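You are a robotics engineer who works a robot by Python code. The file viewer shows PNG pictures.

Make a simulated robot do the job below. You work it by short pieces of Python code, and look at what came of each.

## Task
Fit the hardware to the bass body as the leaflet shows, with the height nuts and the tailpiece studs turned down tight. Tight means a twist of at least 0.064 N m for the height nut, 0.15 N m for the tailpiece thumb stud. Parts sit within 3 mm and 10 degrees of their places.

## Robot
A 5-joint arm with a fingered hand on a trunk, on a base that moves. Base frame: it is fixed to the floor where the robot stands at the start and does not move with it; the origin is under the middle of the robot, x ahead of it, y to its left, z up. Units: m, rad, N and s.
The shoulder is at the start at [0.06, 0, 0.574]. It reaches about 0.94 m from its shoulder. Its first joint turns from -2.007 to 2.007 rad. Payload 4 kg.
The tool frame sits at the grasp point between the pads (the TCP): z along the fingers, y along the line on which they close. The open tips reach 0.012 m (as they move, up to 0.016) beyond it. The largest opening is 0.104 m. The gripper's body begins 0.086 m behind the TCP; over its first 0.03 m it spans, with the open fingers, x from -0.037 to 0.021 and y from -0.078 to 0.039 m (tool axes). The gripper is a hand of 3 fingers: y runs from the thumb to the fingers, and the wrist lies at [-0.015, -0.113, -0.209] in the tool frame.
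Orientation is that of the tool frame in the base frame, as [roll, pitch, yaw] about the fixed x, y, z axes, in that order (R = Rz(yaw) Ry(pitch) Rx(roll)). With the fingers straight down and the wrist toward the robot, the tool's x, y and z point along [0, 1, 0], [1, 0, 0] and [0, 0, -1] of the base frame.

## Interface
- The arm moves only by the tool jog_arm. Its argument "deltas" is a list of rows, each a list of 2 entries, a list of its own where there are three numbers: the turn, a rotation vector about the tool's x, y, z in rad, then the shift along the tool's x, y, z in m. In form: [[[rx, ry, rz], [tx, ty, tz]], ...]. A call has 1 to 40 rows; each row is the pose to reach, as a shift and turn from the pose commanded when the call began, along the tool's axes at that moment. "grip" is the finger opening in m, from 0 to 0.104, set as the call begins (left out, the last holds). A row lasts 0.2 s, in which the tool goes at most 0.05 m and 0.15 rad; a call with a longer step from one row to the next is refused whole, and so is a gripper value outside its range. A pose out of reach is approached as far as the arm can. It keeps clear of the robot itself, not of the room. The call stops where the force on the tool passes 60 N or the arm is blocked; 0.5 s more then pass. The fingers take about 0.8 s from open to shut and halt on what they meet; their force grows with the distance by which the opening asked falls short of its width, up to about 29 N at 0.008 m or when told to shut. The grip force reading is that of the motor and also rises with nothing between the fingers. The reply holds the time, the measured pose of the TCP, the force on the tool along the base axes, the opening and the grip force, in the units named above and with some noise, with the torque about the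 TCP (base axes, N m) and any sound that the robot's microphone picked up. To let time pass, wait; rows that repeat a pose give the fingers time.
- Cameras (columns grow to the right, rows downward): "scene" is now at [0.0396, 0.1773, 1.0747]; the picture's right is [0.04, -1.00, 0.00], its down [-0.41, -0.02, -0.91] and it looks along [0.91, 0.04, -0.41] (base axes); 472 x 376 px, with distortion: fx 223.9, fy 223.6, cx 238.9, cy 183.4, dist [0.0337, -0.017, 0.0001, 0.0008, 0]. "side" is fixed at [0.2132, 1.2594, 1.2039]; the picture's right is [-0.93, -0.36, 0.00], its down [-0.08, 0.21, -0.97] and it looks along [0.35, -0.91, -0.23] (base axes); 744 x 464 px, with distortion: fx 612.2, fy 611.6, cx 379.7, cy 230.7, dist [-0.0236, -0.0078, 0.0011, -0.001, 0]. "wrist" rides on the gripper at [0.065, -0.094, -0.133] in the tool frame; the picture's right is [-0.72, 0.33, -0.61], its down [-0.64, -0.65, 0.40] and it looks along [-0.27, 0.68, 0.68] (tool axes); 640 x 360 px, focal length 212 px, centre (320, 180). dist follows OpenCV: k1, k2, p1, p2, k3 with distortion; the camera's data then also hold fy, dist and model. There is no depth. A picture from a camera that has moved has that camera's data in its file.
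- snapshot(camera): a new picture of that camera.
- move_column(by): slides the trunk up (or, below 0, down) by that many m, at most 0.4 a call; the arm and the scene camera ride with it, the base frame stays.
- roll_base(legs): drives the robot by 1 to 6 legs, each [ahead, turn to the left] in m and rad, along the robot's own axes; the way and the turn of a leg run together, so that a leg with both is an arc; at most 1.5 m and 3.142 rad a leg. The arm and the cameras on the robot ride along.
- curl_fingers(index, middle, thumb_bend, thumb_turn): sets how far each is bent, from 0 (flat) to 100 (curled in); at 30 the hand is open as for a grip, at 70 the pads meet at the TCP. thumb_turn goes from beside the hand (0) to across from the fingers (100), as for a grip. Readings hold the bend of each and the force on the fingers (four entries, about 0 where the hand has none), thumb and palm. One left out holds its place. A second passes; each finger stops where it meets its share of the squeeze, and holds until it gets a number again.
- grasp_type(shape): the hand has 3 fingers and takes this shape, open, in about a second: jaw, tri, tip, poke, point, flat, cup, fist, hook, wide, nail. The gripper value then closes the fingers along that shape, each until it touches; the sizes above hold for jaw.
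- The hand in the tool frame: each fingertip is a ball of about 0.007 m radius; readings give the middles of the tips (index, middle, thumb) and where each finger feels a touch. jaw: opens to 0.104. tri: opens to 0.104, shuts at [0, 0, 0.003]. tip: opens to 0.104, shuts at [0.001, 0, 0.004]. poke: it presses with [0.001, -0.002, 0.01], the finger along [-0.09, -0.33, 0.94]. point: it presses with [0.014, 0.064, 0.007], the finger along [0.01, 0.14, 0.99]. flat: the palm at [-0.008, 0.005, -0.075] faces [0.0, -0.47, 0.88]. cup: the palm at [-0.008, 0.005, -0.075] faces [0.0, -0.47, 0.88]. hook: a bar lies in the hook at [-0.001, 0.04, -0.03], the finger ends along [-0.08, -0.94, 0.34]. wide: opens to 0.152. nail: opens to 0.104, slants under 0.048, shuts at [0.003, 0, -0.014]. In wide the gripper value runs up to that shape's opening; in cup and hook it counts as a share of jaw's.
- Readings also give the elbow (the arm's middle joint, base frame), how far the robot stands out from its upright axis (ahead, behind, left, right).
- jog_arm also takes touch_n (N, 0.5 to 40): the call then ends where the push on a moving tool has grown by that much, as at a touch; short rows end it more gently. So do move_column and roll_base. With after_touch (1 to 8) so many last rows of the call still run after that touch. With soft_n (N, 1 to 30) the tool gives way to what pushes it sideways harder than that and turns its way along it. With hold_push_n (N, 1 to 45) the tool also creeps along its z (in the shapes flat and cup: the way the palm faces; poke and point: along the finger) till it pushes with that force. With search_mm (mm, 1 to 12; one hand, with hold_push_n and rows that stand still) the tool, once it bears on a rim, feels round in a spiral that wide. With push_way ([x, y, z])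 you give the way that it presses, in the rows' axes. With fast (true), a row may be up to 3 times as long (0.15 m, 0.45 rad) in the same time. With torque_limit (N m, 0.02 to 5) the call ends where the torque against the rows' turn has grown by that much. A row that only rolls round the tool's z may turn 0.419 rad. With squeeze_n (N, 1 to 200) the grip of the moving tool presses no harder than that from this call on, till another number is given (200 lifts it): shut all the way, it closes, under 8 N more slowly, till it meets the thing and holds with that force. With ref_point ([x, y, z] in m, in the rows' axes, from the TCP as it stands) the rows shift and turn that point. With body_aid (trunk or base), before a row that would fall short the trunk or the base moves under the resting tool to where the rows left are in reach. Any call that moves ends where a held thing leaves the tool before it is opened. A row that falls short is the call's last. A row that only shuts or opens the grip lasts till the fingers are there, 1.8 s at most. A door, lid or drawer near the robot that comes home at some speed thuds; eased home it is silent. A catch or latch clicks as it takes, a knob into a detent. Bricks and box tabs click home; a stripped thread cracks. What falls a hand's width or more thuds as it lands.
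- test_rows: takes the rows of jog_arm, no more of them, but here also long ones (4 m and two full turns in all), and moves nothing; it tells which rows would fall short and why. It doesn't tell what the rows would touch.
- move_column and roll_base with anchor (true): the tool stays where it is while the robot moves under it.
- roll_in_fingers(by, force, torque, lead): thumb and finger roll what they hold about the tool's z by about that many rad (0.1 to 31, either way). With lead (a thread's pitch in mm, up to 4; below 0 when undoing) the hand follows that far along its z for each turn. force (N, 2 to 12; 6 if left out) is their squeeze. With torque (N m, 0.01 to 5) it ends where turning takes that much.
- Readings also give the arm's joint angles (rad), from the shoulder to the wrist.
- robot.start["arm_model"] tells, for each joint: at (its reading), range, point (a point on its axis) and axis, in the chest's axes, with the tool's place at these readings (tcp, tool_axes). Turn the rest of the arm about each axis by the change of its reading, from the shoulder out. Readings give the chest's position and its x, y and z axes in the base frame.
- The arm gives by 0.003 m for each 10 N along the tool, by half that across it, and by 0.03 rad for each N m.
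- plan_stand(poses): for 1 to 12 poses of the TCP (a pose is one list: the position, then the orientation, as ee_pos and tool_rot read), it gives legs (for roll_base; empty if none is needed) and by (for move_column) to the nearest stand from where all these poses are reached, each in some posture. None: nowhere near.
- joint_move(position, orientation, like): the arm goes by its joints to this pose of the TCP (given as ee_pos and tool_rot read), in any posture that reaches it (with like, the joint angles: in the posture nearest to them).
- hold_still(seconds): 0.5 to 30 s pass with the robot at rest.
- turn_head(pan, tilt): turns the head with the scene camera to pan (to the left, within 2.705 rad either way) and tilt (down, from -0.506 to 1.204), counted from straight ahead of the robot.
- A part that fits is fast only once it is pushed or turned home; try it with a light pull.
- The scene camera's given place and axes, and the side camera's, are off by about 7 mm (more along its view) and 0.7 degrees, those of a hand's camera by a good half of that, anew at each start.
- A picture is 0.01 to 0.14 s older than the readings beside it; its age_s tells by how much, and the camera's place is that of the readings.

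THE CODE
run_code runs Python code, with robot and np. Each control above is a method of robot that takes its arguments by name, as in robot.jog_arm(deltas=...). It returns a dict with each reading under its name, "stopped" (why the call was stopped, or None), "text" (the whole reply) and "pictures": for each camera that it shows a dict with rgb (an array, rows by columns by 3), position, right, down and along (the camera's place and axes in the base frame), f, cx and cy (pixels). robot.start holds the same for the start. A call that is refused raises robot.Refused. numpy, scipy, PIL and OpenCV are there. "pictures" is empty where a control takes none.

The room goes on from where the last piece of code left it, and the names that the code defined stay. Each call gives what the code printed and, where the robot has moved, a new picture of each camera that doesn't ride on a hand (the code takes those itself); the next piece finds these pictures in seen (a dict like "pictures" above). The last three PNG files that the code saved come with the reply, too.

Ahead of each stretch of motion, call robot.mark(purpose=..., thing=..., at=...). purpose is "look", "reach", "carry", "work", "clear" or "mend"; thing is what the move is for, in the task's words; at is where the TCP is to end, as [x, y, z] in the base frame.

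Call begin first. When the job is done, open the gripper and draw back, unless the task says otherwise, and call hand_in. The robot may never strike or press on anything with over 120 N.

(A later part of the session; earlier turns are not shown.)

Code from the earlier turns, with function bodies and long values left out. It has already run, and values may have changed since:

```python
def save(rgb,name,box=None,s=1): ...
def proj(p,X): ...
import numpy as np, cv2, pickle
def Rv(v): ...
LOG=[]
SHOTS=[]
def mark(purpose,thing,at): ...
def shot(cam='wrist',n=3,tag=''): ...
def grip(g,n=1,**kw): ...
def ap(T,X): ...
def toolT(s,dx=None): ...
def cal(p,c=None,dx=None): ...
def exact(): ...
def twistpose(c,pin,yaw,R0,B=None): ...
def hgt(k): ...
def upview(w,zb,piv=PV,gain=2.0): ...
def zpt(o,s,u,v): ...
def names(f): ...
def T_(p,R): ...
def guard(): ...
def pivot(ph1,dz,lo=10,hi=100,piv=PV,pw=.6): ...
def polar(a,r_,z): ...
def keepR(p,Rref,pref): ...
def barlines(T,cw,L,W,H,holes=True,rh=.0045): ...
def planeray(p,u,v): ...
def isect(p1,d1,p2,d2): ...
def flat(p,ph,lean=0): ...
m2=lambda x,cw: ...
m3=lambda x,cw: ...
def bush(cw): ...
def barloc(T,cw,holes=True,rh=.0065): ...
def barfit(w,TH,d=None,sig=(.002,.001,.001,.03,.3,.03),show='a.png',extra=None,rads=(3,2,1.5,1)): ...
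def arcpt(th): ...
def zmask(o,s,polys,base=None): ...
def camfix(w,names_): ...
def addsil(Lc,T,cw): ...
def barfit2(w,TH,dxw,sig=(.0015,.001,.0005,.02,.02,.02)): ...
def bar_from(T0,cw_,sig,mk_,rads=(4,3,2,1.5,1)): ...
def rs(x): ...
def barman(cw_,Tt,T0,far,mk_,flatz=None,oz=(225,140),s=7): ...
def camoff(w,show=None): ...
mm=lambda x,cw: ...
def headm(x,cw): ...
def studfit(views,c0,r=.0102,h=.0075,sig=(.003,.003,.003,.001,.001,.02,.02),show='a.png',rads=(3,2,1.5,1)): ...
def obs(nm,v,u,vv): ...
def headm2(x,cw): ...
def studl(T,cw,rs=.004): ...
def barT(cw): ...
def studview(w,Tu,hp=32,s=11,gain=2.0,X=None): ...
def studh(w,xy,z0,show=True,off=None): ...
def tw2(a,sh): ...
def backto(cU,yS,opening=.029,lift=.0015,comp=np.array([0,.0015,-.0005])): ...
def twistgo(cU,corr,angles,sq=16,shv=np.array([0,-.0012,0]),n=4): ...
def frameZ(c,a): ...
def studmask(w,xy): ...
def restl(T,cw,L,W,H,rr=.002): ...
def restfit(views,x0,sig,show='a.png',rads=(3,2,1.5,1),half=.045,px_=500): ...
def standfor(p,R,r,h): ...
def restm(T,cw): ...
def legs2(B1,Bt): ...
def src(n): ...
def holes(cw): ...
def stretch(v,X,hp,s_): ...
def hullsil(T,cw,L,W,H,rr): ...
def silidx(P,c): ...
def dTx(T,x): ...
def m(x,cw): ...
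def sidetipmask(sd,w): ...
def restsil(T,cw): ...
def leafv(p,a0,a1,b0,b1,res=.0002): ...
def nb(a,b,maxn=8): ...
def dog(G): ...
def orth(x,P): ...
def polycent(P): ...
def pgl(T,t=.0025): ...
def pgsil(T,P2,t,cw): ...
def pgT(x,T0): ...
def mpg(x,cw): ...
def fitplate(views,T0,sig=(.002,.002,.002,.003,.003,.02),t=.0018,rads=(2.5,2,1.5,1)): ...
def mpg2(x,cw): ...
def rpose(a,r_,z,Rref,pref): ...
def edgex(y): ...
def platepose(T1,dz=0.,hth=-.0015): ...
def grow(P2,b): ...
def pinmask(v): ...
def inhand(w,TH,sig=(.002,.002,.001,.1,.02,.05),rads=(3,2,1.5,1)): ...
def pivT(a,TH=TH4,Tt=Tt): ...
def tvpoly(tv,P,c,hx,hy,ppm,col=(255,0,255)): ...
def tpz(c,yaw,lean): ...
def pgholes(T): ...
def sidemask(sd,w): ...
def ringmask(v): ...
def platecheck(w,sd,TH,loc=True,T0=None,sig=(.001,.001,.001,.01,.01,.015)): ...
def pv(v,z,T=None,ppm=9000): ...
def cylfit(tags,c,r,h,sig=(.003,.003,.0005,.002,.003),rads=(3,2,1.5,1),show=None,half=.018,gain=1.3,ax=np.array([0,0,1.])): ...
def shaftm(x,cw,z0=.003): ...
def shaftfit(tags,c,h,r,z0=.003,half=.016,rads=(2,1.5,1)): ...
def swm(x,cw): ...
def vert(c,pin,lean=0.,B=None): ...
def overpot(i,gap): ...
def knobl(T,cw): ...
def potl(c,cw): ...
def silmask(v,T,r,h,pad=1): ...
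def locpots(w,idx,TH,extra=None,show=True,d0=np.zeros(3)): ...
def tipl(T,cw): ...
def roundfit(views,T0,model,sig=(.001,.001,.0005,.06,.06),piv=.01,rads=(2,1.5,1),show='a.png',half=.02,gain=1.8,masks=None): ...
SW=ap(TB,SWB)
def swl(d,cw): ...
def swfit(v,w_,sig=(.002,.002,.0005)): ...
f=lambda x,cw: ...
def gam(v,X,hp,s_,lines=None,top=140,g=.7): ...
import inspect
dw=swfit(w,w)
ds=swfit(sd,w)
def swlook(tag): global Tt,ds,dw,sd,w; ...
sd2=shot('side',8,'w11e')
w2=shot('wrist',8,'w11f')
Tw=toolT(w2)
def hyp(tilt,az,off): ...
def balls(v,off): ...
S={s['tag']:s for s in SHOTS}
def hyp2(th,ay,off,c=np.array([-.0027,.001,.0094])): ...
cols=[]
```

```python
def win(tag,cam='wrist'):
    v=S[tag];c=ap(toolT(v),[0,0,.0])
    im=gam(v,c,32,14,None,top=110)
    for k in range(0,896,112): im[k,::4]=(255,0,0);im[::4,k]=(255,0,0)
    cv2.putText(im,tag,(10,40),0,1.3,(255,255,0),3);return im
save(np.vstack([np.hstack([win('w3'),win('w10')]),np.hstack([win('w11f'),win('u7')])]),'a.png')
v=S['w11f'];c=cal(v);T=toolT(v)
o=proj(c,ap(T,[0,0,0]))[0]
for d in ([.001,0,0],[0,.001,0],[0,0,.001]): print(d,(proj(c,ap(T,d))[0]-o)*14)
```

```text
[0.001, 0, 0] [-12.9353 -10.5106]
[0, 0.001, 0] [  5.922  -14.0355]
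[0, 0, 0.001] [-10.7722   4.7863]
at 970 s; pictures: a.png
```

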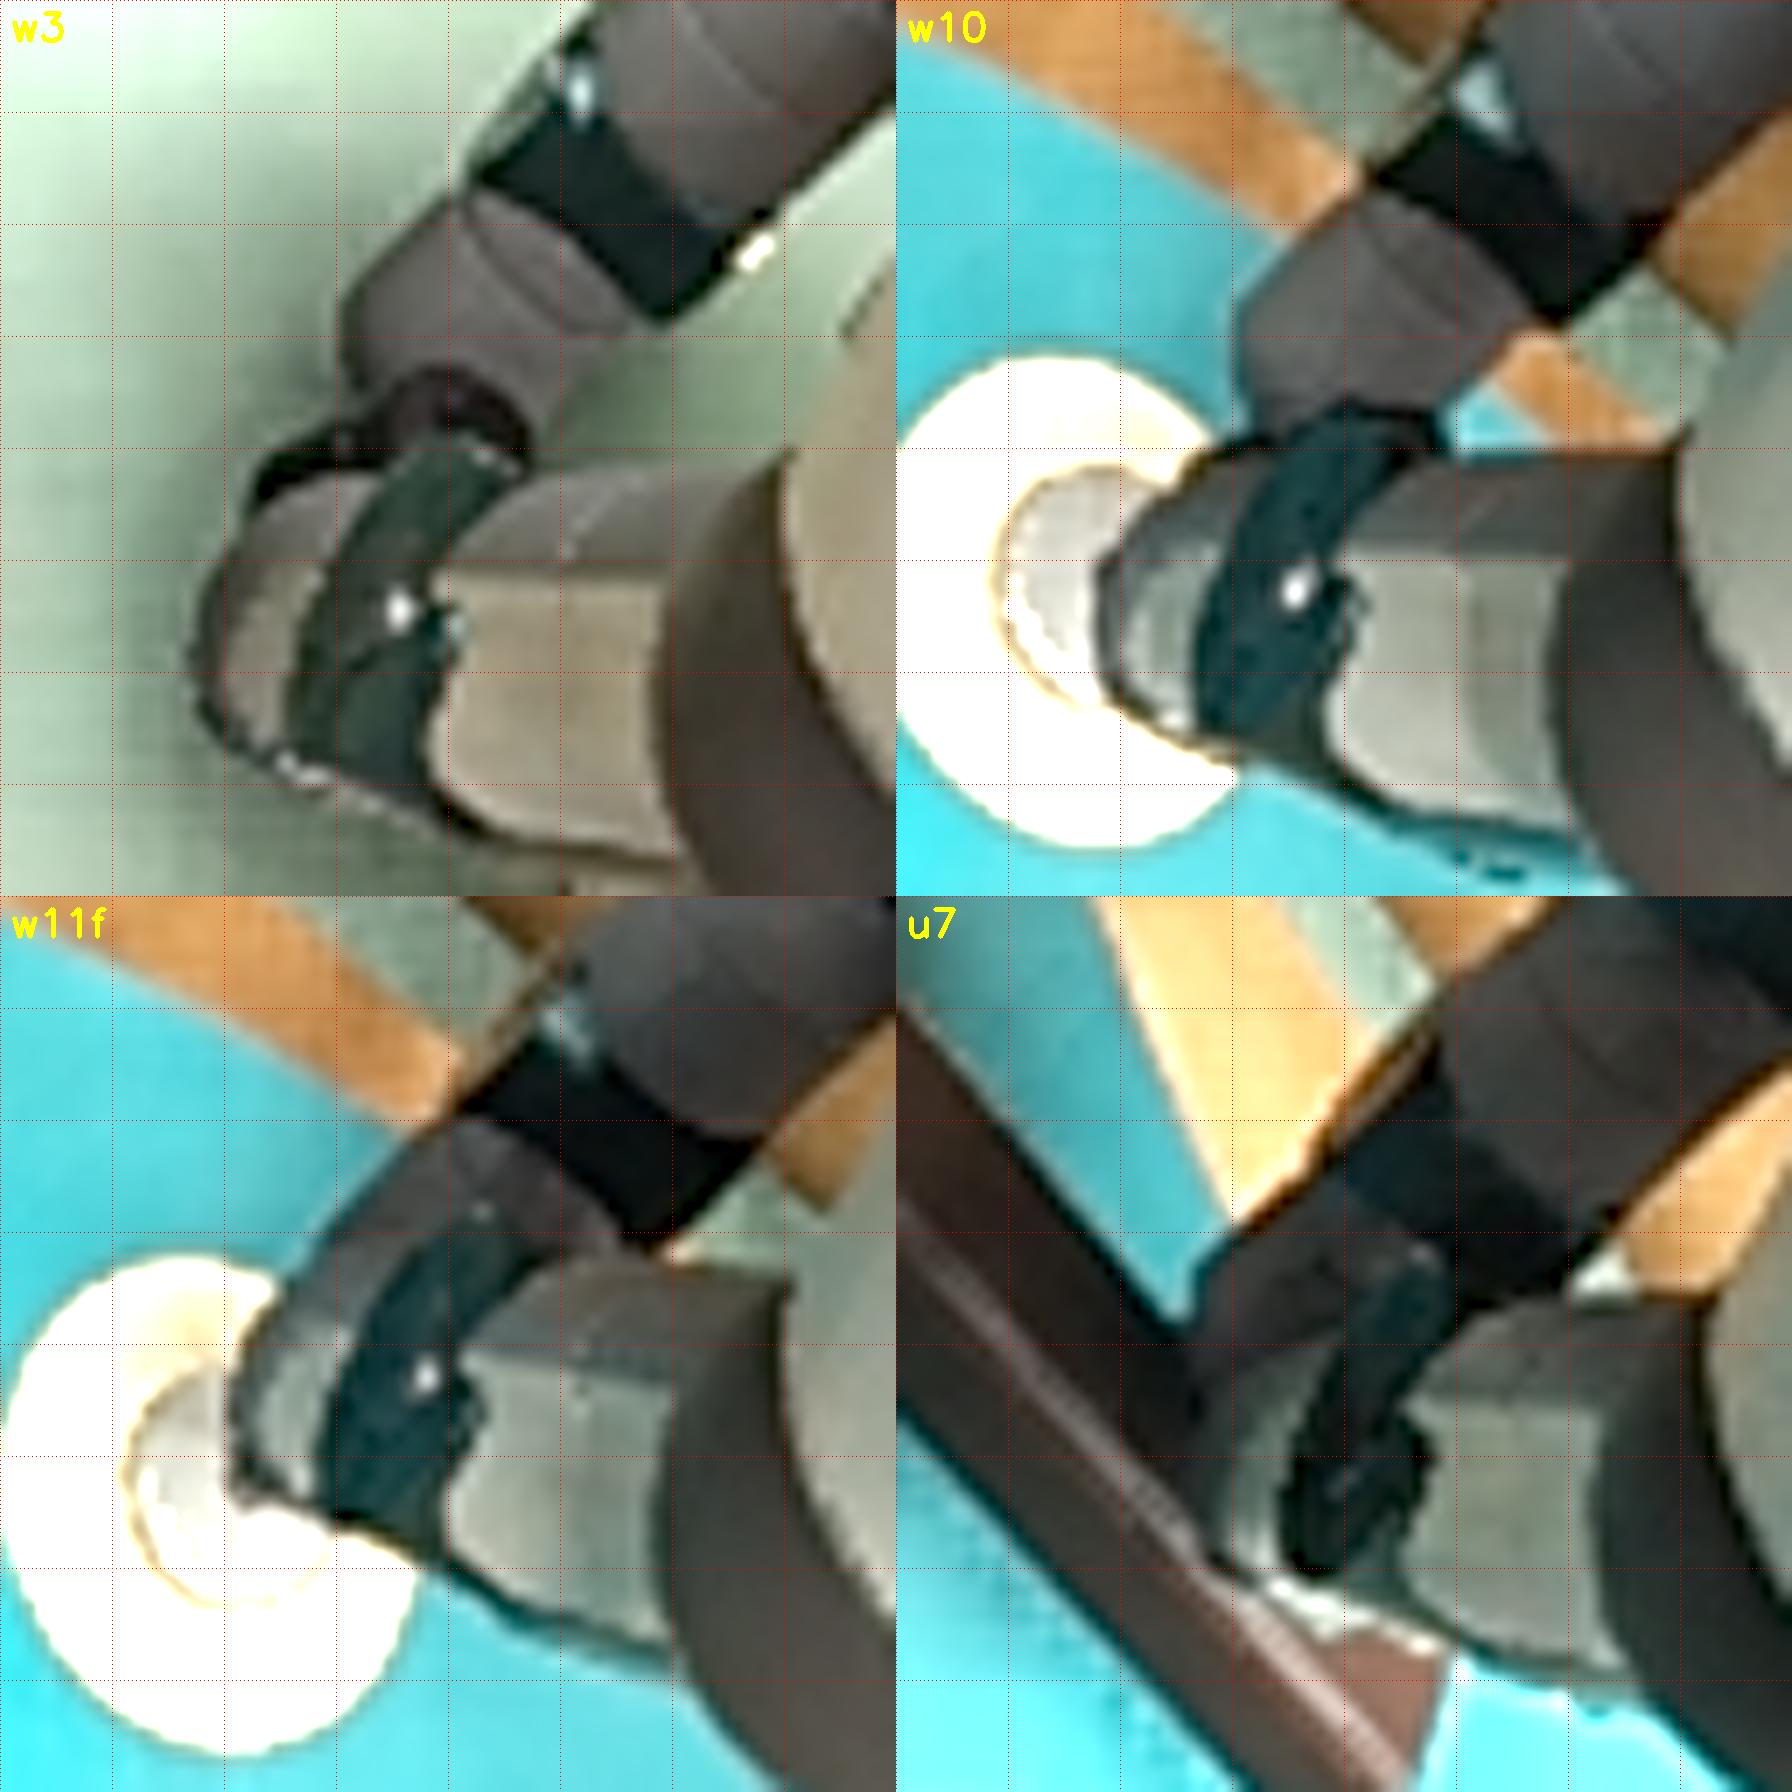

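```python
sd3=shot('side',24,'w11g')
S={s['tag']:s for s in SHOTS}
u,v=proj(cal(sd3),SW+ds)[0];print(u,v)
x0,y0=int(u)-12,int(v)-14
def patch(tag): return np.asarray(S[tag]['rgb'],np.float32)[y0:y0+24,x0:x0+26]
def gainto(tag,ref='w11g'):
    a=np.asarray(S[tag]['rgb'],np.float32)[345:365,200:225];b=np.asarray(S[ref]['rgb'],np.float32)[345:365,200:225];return b.mean((0,1))/a.mean((0,1))
Bg=np.mean([patch(t)*gainto(t) for t in ('w1d','w2d','w3d')],0)
def alpha(tag):
    I=patch(tag)*gainto(tag);c=np.array([12,14,16.])
    return ((Bg-I)*(Bg-c)).sum(2)/((Bg-c)**2).sum(2)
ims=[]
for t in ('w9d','w10d','w11g'):
    a=alpha(t);im=cv2.resize(np.clip(a/1.2,0,1)*255,None,fx=26,fy=26,interpolation=cv2.INTER_NEAREST).astype(np.uint8)[...,None].repeat(3,2)
    big=cv2.resize(a,None,fx=26,fy=26,interpolation=cv2.INTER_CUBIC)
    cs,_=cv2.findContours((big>.55).astype(np.uint8),cv2.RETR_LIST,cv2.CHAIN_APPROX_NONE);cv2.drawContours(im,cs,-1,(255,0,0),1)
    for l in swl(ds,cal(sd3)['position'])[1:]:
        uv=(proj(cal(sd3),l)-[x0,y0]+.5)*26-.5;cv2.polylines(im,[uv.round().astype(np.int32)],False,(0,255,0),1)
    ims.append(im)
save(np.hstack(ims),'a.png')
save(np.hstack([cv2.resize(np.clip(255*(p/130)**.7,0,255).astype(np.uint8),None,fx=26,fy=26,interpolation=cv2.INTER_NEAREST) for p in (Bg,patch('w10d'),patch('w11g'))]),'b.png')
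np.set_printoptions(linewidth=200)
print(np.round(alpha('w11g')[8:20,5:20],2))
```

```text
186.24522442692046 331.9649345390078
[[ 0.89  0.89  0.86  0.84  0.6   0.36  0.43  0.51  0.58  0.53  0.5   0.42  0.94  0.79 -0.24]
 [ 0.88  0.88  0.85  0.83  0.57  0.39  0.44  0.5   0.53  0.5   0.46  0.56  0.99  0.83  0.02]
 [ 0.87  0.85  0.82  0.78  0.5   0.37  0.41  0.41  0.45  0.44  0.47  0.8   0.95  0.71 -0.02]
 [ 0.86  0.82  0.78  0.72  0.47  0.3   0.29  0.32  0.35  0.42  0.49  0.81  0.53  0.27 -0.07]
 [ 0.81  0.79  0.75  0.72  0.52  0.21  0.19  0.25  0.3   0.38  0.51  0.76  0.32  0.04 -0.09]
 [ 0.82  0.79  0.71  0.69  0.64  0.39  0.19  0.13  0.16  0.31  0.54  0.76  0.39  0.02  0.12]
 [ 0.79  0.8   0.73  0.65  0.63  0.53  0.33  0.15  0.16  0.33  0.44  0.76  0.72  0.32  0.27]
 [ 0.82  0.82  0.81  0.76  0.68  0.59  0.57  0.64  0.73  0.71  0.6   0.81  0.58  0.3   0.29]
 [ 0.86  0.83  0.77  0.83  0.85  0.81  0.82  0.89  0.94  0.96  0.83  0.87  0.51  0.29  0.29]
 [ 0.71  0.57  0.28  0.34  0.7   0.85  0.87  0.95  1.01  0.86  0.81  0.8   0.47  0.31  0.3 ]
 [ 0.24  0.22  0.26  0.28  0.33  0.35  0.35  0.7   0.88  0.51  0.48  0.39  0.32  0.31  0.3 ]
 [ 0.32  0.33  0.36  0.37  0.36  0.35  0.33  0.52  0.66  0.3   0.29  0.3   0.32  0.32  0.3 ]]
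at 970 s; pictures: none, as the robot has not moved
```

```python
from PIL import Image
Image.fromarray(np.hstack(ims)).save('d.png')
Image.fromarray(np.hstack([cv2.resize(np.clip(255*(p/130)**.7,0,255).astype(np.uint8),None,fx=26,fy=26,interpolation=cv2.INTER_NEAREST) for p in (Bg,patch('w10d'),patch('w11g'))])).save('e.png')
import os;print(os.getcwd(),[(f,os.path.getsize(f)) for f in os.listdir('.') if f.endswith('.png')][:20])
```

```text
/workdir/runs/start0 [('a.png', 29777), ('c.png', 668941), ('d.png', 29777), ('e.png', 12582), ('b.png', 12582)]
at 970 s; pictures: none, as the robot has not moved
```

View /workdir/runs/start0/d.png

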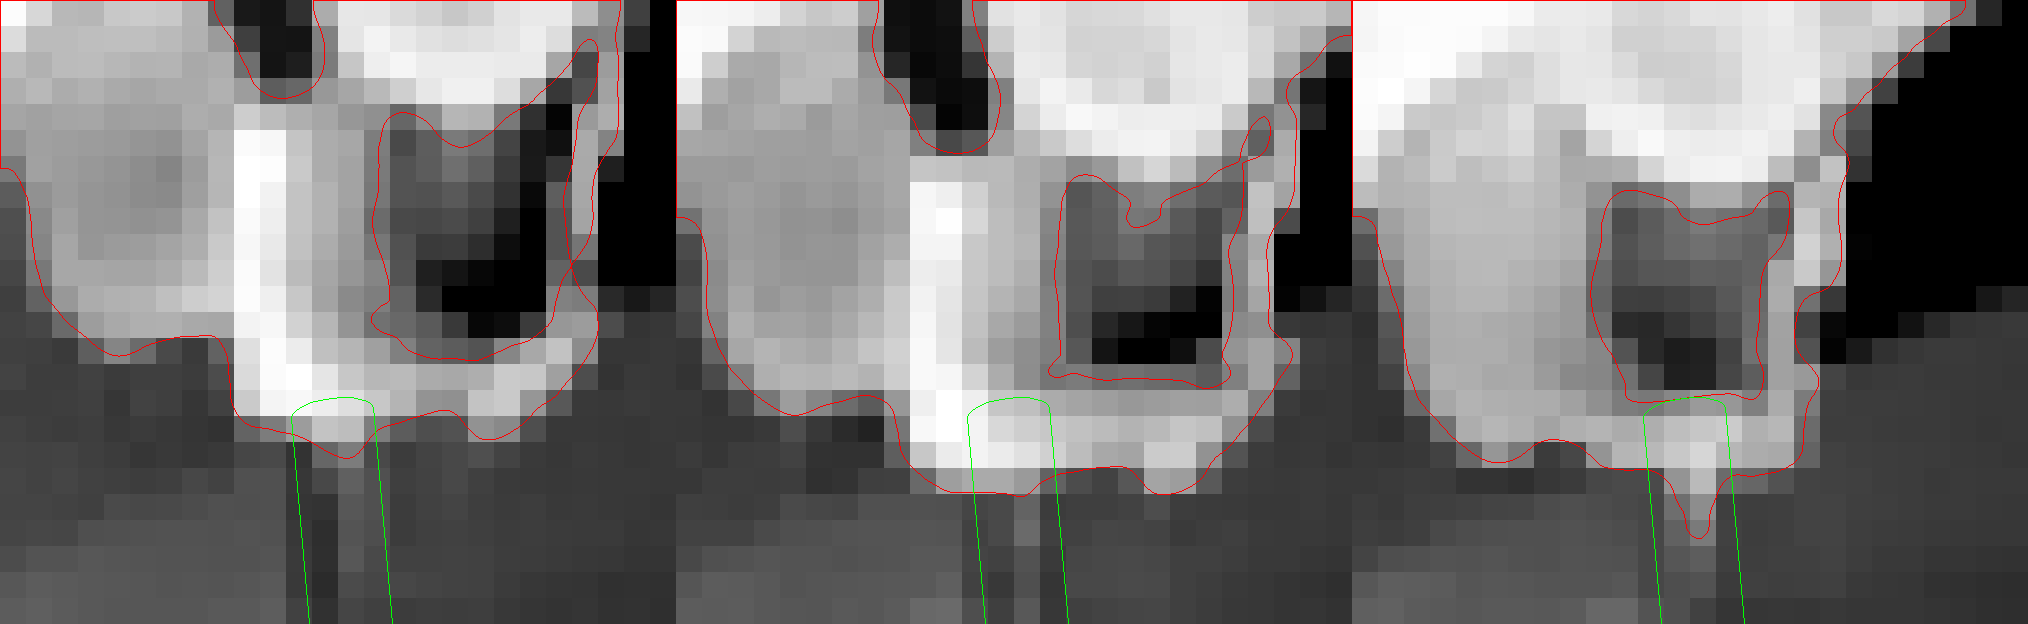

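View /workdir/runs/start0/e.png

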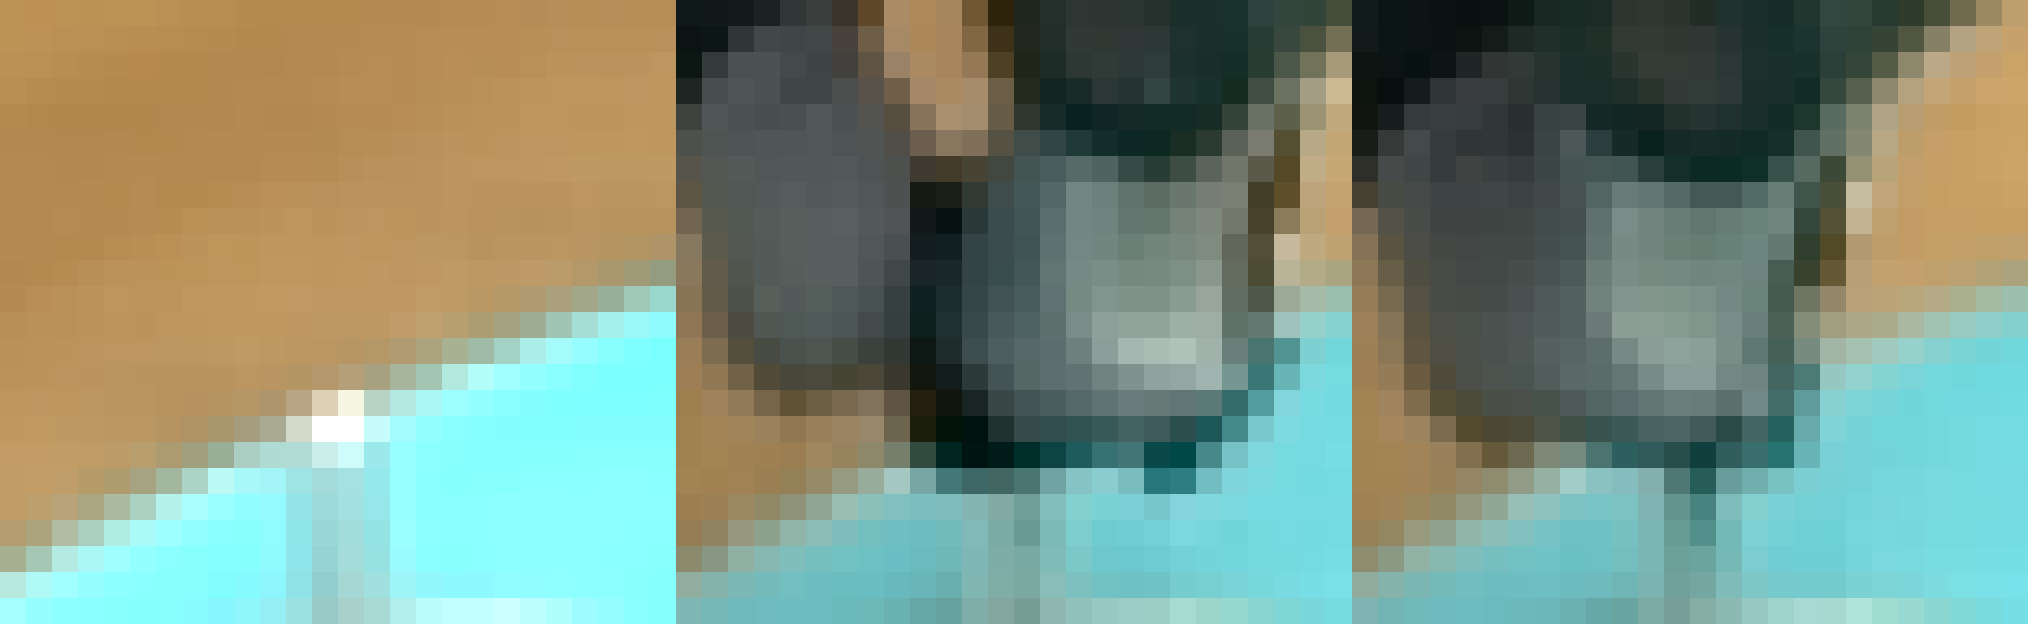

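```python
p0,R0=exact()
mark('mend','switch tip',p0)
r=grip(0,n=3,squeeze_n=3)
print(r['text'])
swlook('w12')
```

```text
t 970.7 F [0.0, 2.5, 2.7] T [0.0, 0.0, 0.01] gap 0.001 gf 3.7 ff [2.4, 0.0, 0.0, 0.0, 3.0] q [1.215 0.75  1.183 0.565 0.   ] B [-0.0205  0.6331  1.1316  0.9721]
   >> mean force: [0.79, 2.13, 1.47] | touch: [[-0.0043, 0.0065, 0.0103], -, [-0.0021, -0.0006, 0.0065]]
   tips [[0.0012, 0.0053, 0.0028], [-0.0088, -0.0022, -0.056], [0.0011, -0.0046, 0.0024]] ff [2.4, 0.0, 0.0, 0.0, 3.0, 0.1]
t: 970.7
ee_pos: [0.7205, 0.6419, 0.8941]
tool_rot: [-3.139, 0.0, 1.488]
contact_force: [0.0, 2.5, 2.7]
mean force: [0.79, 2.13, 1.47]
torque: [0.0, 0.0, 0.01]
finger_gap: 0.001
grip_force: 3.7
shape: tip
bend: [70.0, 99.0, 72.0, 100.0]
finger forces: [2.4, 0.0, 0.0, 0.0, 3.0, 0.1]
fingertips: [[0.0012, 0.0053, 0.0028], [-0.0088, -0.0022, -0.056], [0.0011, -0.0046, 0.0024]]
touch: [[-0.0043, 0.0065, 0.0103], -, [-0.0021, -0.0006, 0.0065]]
joint angles: [1.215, 0.75, 0.0, 1.183, 0.0, 0.565, 0.0]
elbow: [0.2628, 0.6643, 1.1992]
joints allow a turn about the tool's z of: [0.0, 0.0]
trunk travel left (down, up): [-0.485, 0.505]
robot x, y, heading: [-0.0204, 0.6352, 1.131]
stands out: [0.364, 0.286, 0.326, 0.714]
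chest position: [-0.0205, 0.6331, 0.9721]
chest axes: [[0.4252, 0.9051, -0.0001], [-0.9051, 0.4252, 0.0], [0.0, 0.0001, 1.0]]
head pan, tilt: [0.002, 1.203]
   n 73 med px 0.10 x [ 0.82  0.16  0.   -0.23] +- [0.28 0.26 0.49 0.09]
   n 118 med px 0.13 x [ 0.31 -0.11  0.03 -0.2 ] +- [0.66 0.8  0.43 0.1 ]
[-0.6495  1.5562 -2.7484]
at 971 s; pictures: scene, side, a.png
```

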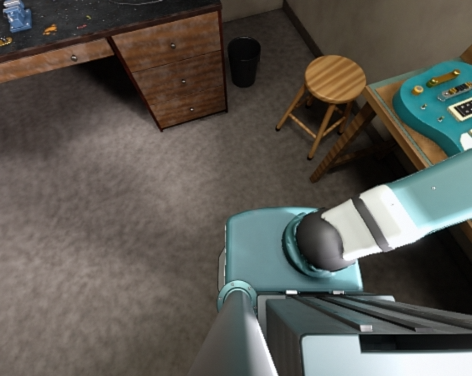

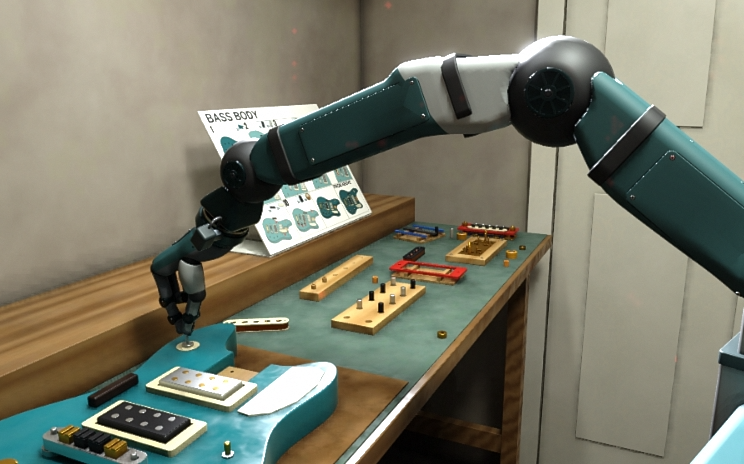

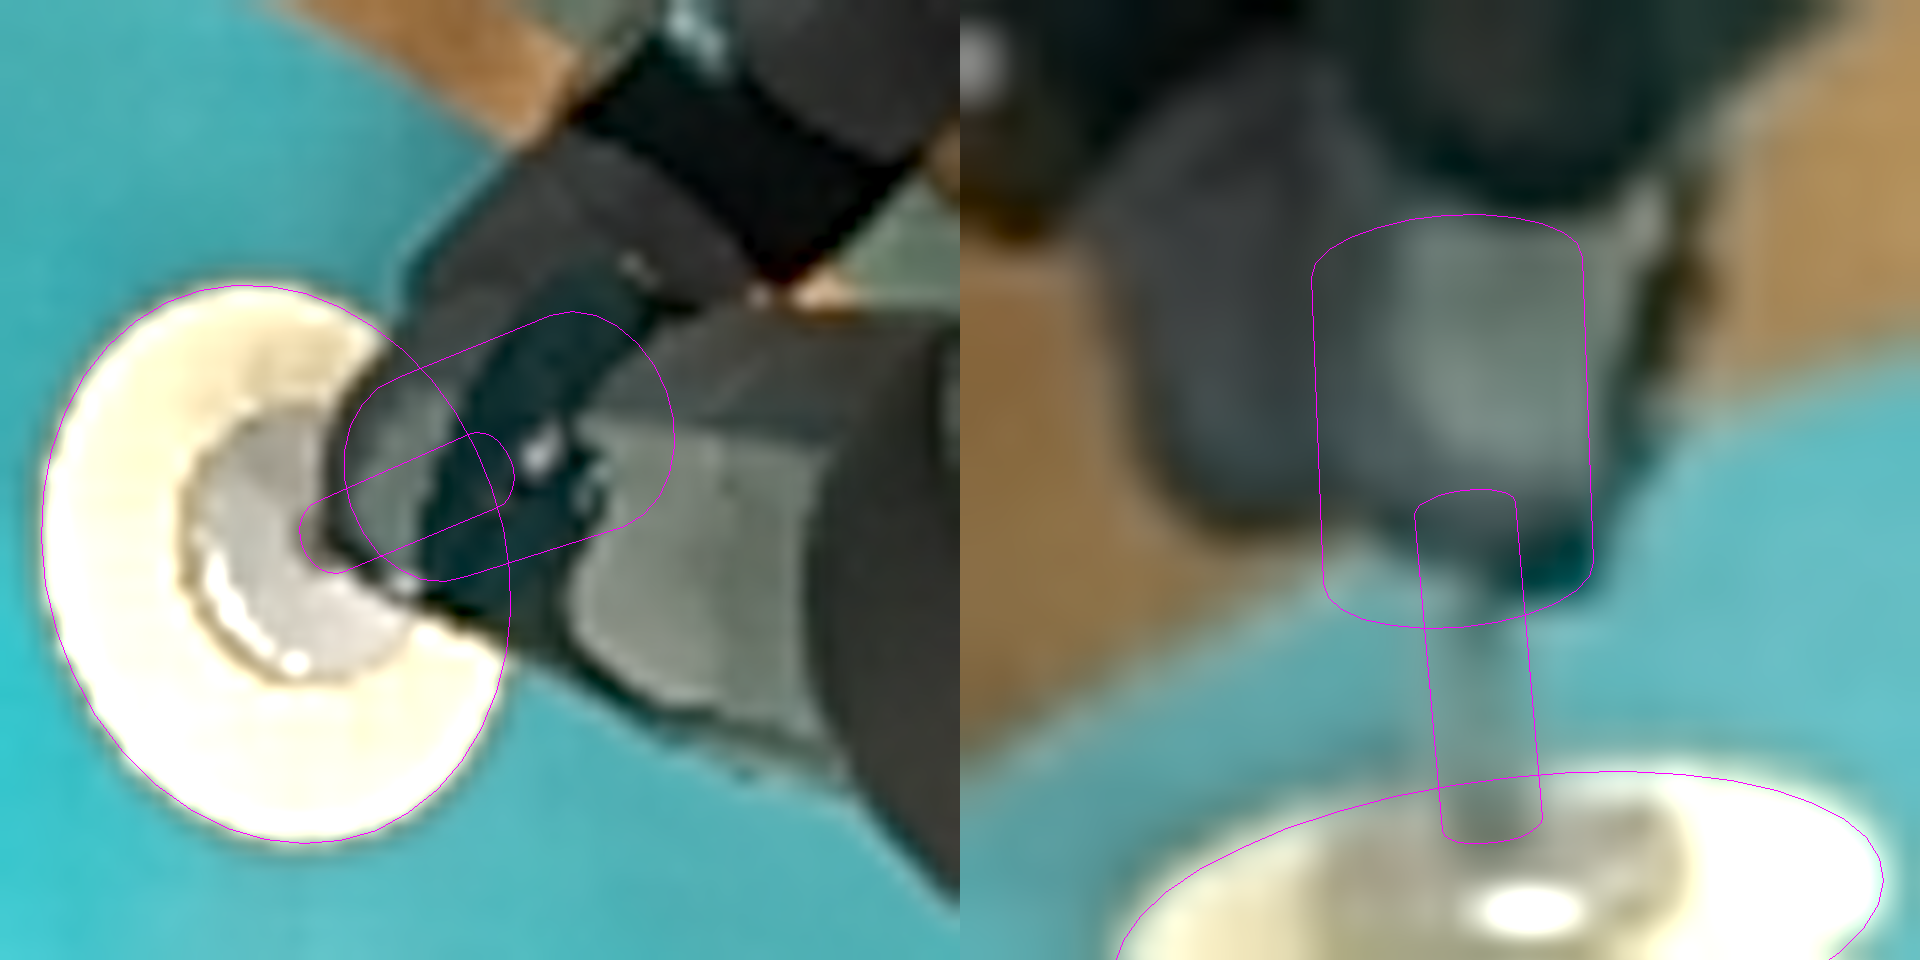

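```python
p0,R0=exact()
mark('mend','switch tip',p0)
r=grip(.016,n=3)
print(r['text'])
w=shot('wrist',4,'w13');sd=shot('side',4,'w13d')
A=gam(w,SW-[0,0,.01],70,7,None,top=150);Bq=gam(sd,SW-[0,0,.005],35,14,None,top=130)
save(np.hstack([A,Bq]),'a.png')
```

```text
t 972.1 F [0.3, -0.6, 0.7] T [0.02, -0.02, 0.0] gap 0.0145 gf 0.1 ff [0.0, 0.1, 0.0, 0.2, 0.0] q [ 1.216  0.752  1.182  0.565 -0.002] B [-0.0205  0.6329  1.1316  0.9721]
   >> mean force: [0.08, 0.74, 0.73]
   tips [[0.001, 0.0151, 0.0037], [-0.0096, -0.0044, -0.0473], [-0.0005, -0.0163, 0.003]] ff [0.0, 0.1, 0.0, 0.2, 0.0, 0.0]
t: 972.1
ee_pos: [0.7201, 0.6414, 0.8922]
tool_rot: [-3.139, 0.0, 1.488]
contact_force: [0.3, -0.6, 0.7]
mean force: [0.08, 0.74, 0.73]
torque: [0.02, -0.02, 0.0]
finger_gap: 0.0145
grip_force: 0.1
shape: tip
bend: [63.0, 93.0, 64.0, 100.0]
finger forces: [0.0, 0.1, 0.0, 0.2, 0.0, 0.0]
fingertips: [[0.001, 0.0151, 0.0037], [-0.0096, -0.0044, -0.0473], [-0.0005, -0.0163, 0.003]]
joint angles: [1.216, 0.752, 0.0, 1.182, 0.0, 0.565, -0.002]
elbow: [0.2609, 0.6652, 1.1942]
joints allow a turn about the tool's z of: [0.0, 0.0]
trunk travel left (down, up): [-0.485, 0.505]
robot x, y, heading: [-0.0204, 0.6352, 1.131]
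stands out: [0.363, 0.286, 0.326, 0.714]
chest position: [-0.0205, 0.6329, 0.9721]
chest axes: [[0.4252, 0.9051, 0.0], [-0.9051, 0.4252, 0.0001], [0.0001, 0.0, 1.0]]
head pan, tilt: [0.002, 1.203]
at 972 s; pictures: scene, side, a.png
```

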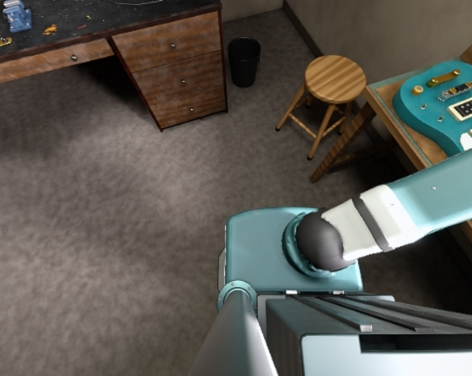

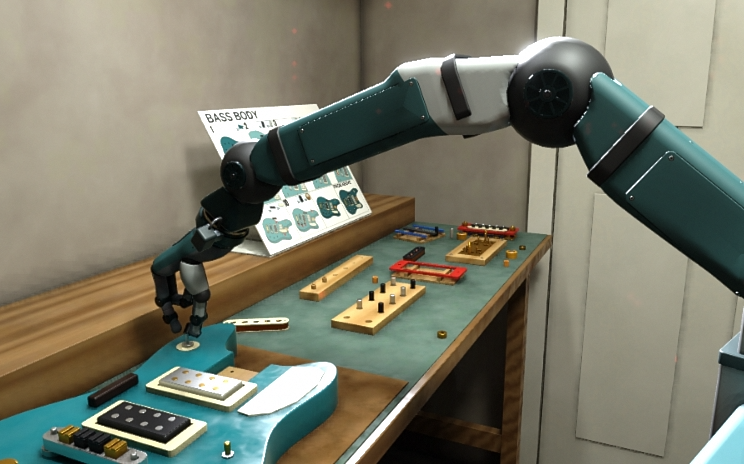

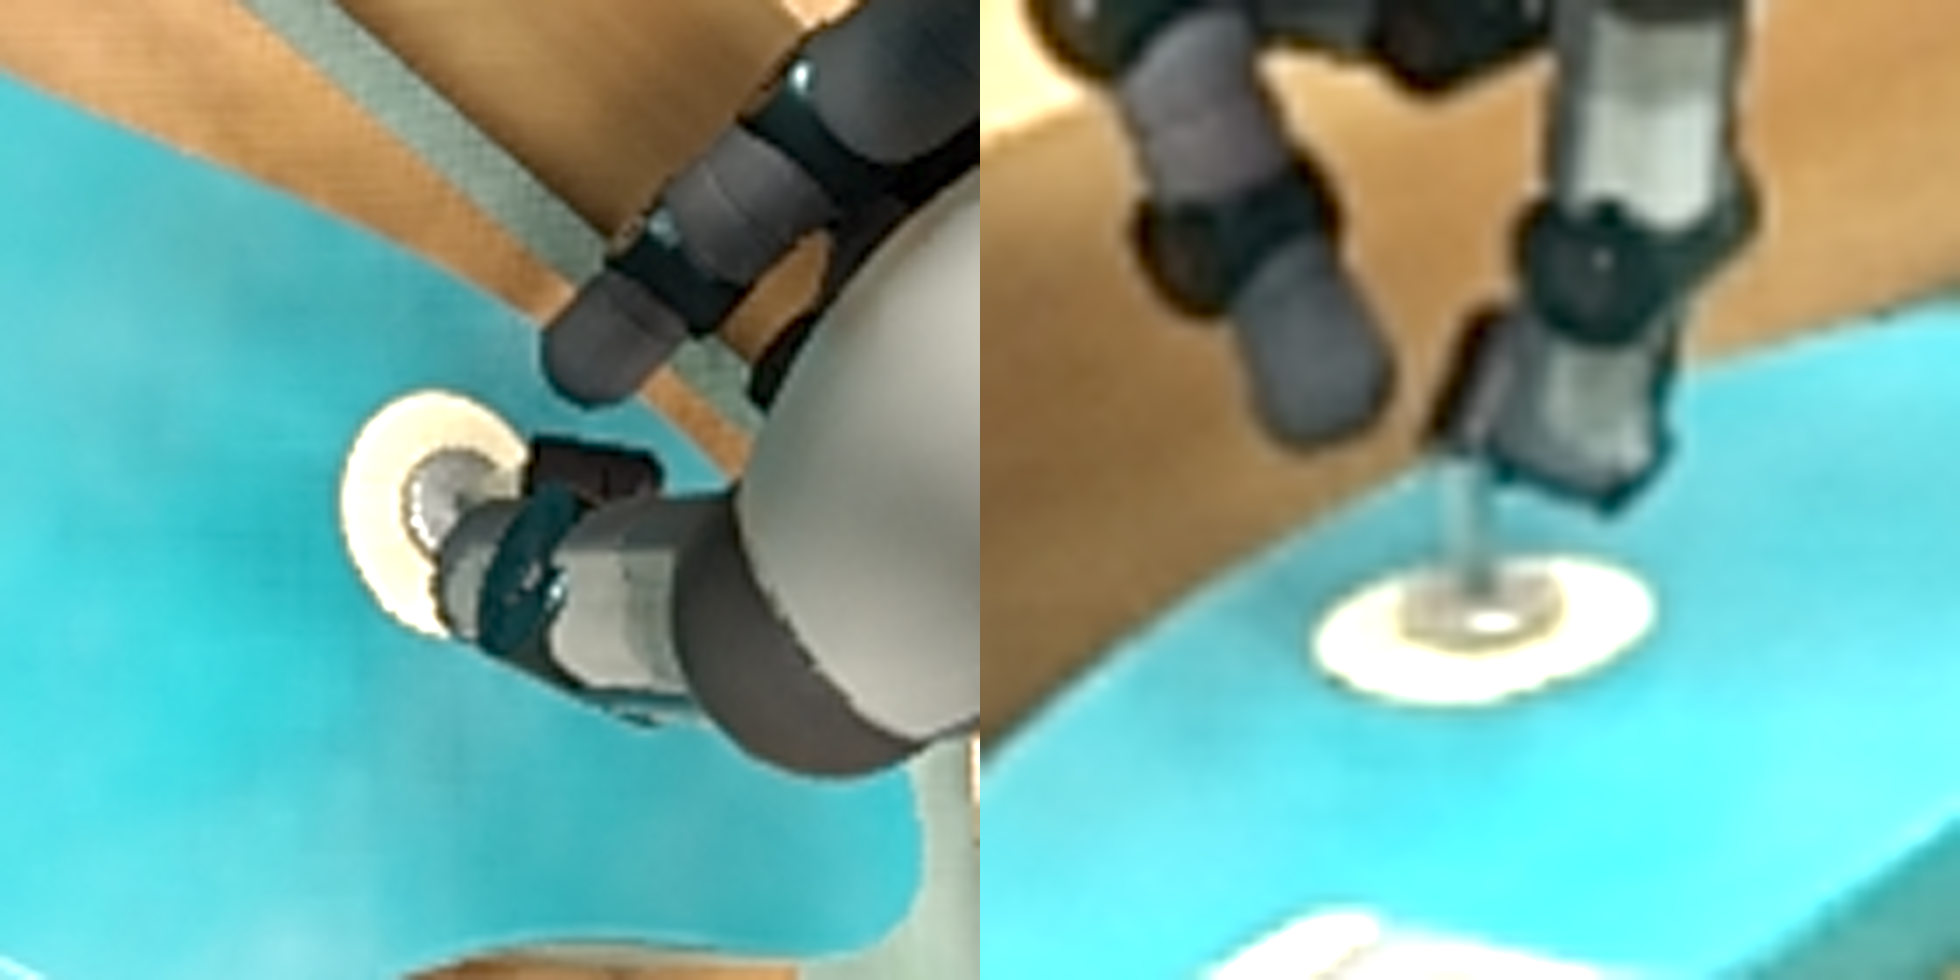

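```python
w=shot('wrist',12,'w14');sd=shot('side',12,'w14d')
dw=swfit(w,w);ds=swfit(sd,w)
Tw=toolT(w)
def tipT(x,off):
    Rm=Rv(np.array([x[3],x[4],0]));T=np.eye(4);T[:3,:3]=Rm;T[:3,3]=SW+off+x[:3];return T
def tipw(T,r=.00535,h=.0137,n=2):
    t=np.linspace(0,2*np.pi,41);return [np.array([ap(T,[r*np.cos(a),r*np.sin(a),z]) for a in t]) for z in (0,h)]
x=np.array([0,-.001,0,.62,.1])
def showtip(x,name='a.png'):
    A=gam(w,SW+[0,-.004,.004],24,20,lambda cw:swl(dw,cw)[1:]+tipl(tipT(x,dw),cw)+tipw(tipT(x,dw)),top=130);Bq=gam(sd,SW+[0,-.004,.004],12,40,lambda cw:swl(ds,cw)[1:]+tipl(tipT(x,ds),cw)+tipw(tipT(x,ds)),top=130)
    save(np.hstack([A,Bq]),name)
showtip(x)
print(dw,ds)
```

```text
n 73 med px 0.06 x [-0.1   0.65 -0.04 -0.15] +- [0.28 0.27 0.49 0.1 ]
   n 118 med px 0.13 x [ 0.26 -0.13  0.03 -0.19] +- [0.66 0.8  0.43 0.1 ]
[-0.0001  0.0006 -0.    ] [ 0.0003 -0.0001  0.    ]
at 972 s; pictures: a.png
```

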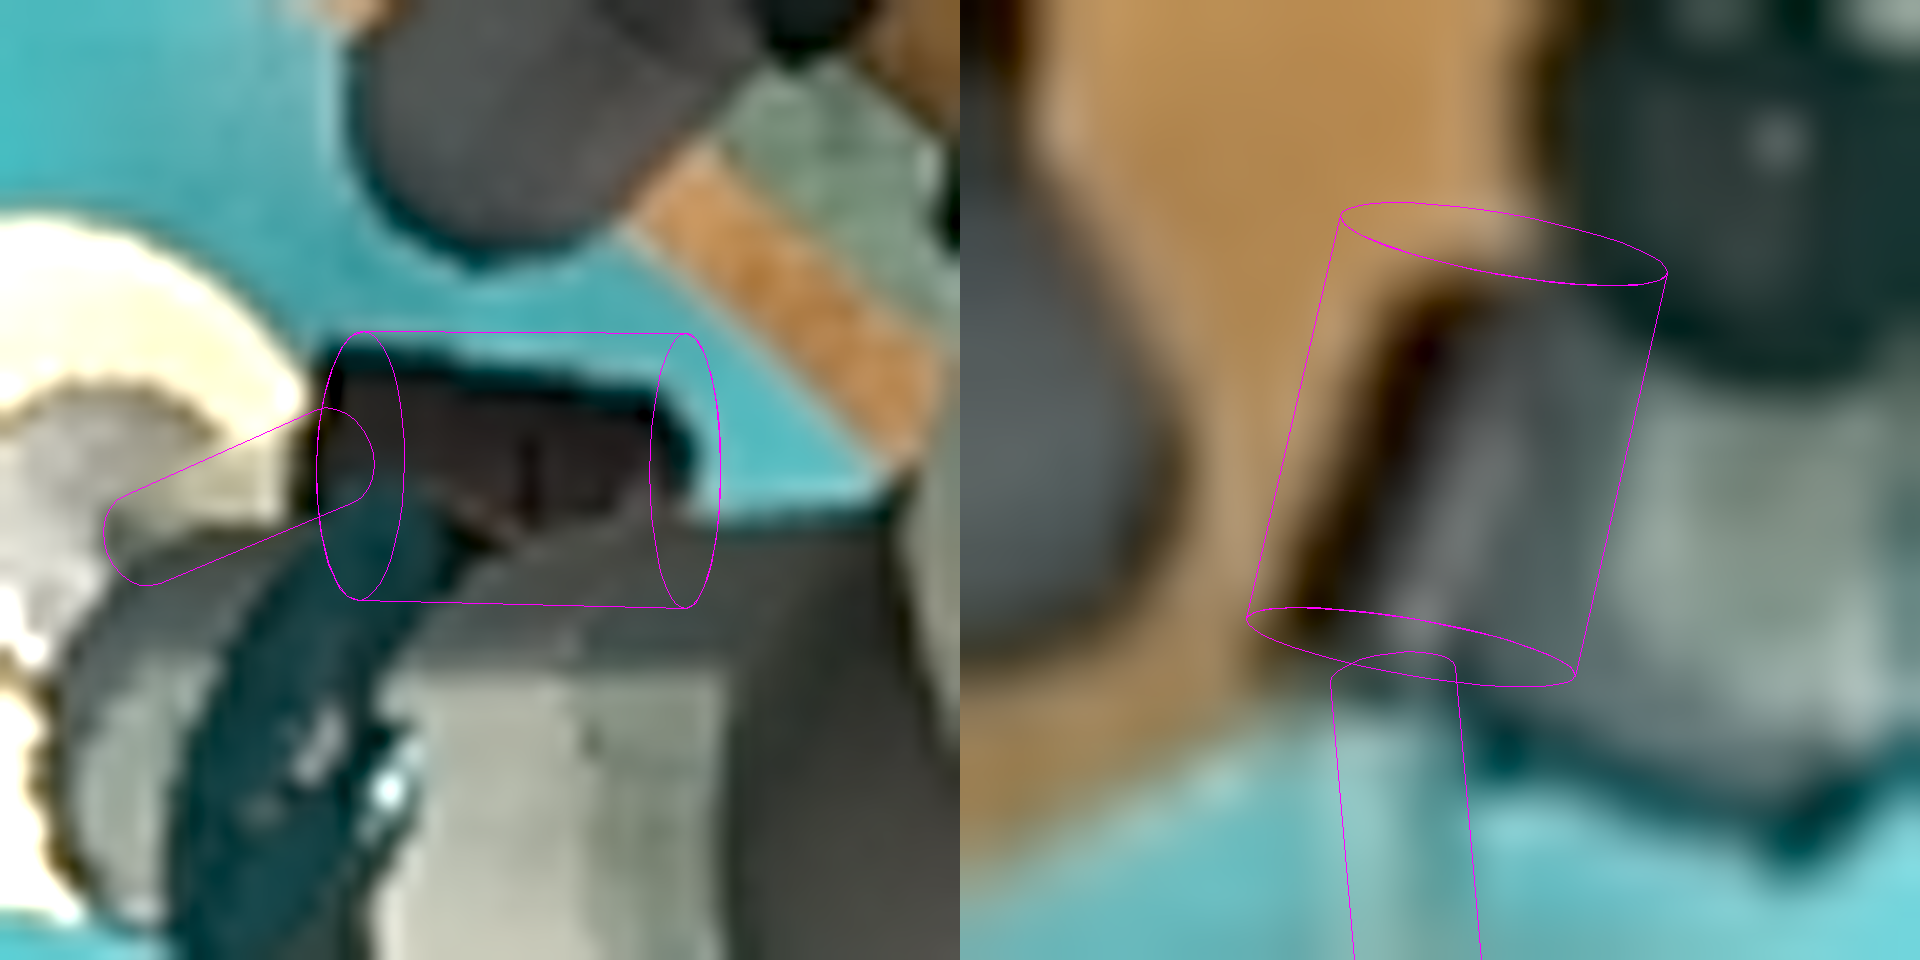

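```python
from scipy.optimize import least_squares
Xc=SW+[0,-.004,.004]
def topx(v,hp,s_,pts,xoff=0):
    u,vv=proj(cal(v),Xc)[0];o=np.array([int(round(u))-hp,int(round(vv))-hp]);return (np.array(pts,float)-[xoff,0]+.5)/s_-.5+o
pw=topx(w,24,20,[(330,345),(400,350),(500,365),(600,382),(640,388),(302,400),(290,470),(697,470)])
ps=topx(sd,12,40,[(1275,630),(1305,540),(1345,440),(1390,330),(1470,268),(1330,700)],960)
def hull(v,T):
    t=np.linspace(0,2*np.pi,60,endpoint=False)
    P=np.vstack([np.c_[r*np.cos(t),r*np.sin(t),z+0*t] for r,z in((.00535,0),(.00535,.0135),(.0042,.0147),(.002,.0153))])
    uv=proj(cal(v),P@T[:3,:3].T+T[:3,3]);return cv2.convexHull(uv.astype(np.float32))
def res(x):
    hw=hull(w,tipT(x,dw));hs=hull(sd,tipT(x,ds))
    return np.r_[[cv2.pointPolygonTest(hw,tuple(map(float,p)),True)/.3 for p in pw],[cv2.pointPolygonTest(hs,tuple(map(float,p)),True)/.3 for p in ps],x[:3]/[.001,.0015,.001]]
o=least_squares(res,[0,-.001,-.001,.75,.1],diff_step=None,x_scale=[.001,.001,.001,.1,.1],jac=lambda x:np.array([(res(x+d)-res(x-d))/(2*d.sum()) for d in np.diag([1e-4,1e-4,1e-4,.01,.01])]).T)
x=o.x;print(x[:3]*1e3,np.degrees(x[3:]),np.round(o.fun,1));showtip(x)
XT=x.copy();print(tipT(x,dw)[:3,2])
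```

```text
[-0.3563 -0.3345 -1.7406] [44.3989  1.4766] [-0.5 -0.4 -0.5 -0.3 -0.4 -0.4  0.4 -0.2  1.   0.5  0.5  0.6  1.9  1.3 -0.4 -0.2 -1.7]
[ 0.0233 -0.6996  0.7142]
at 972 s; pictures: a.png
```

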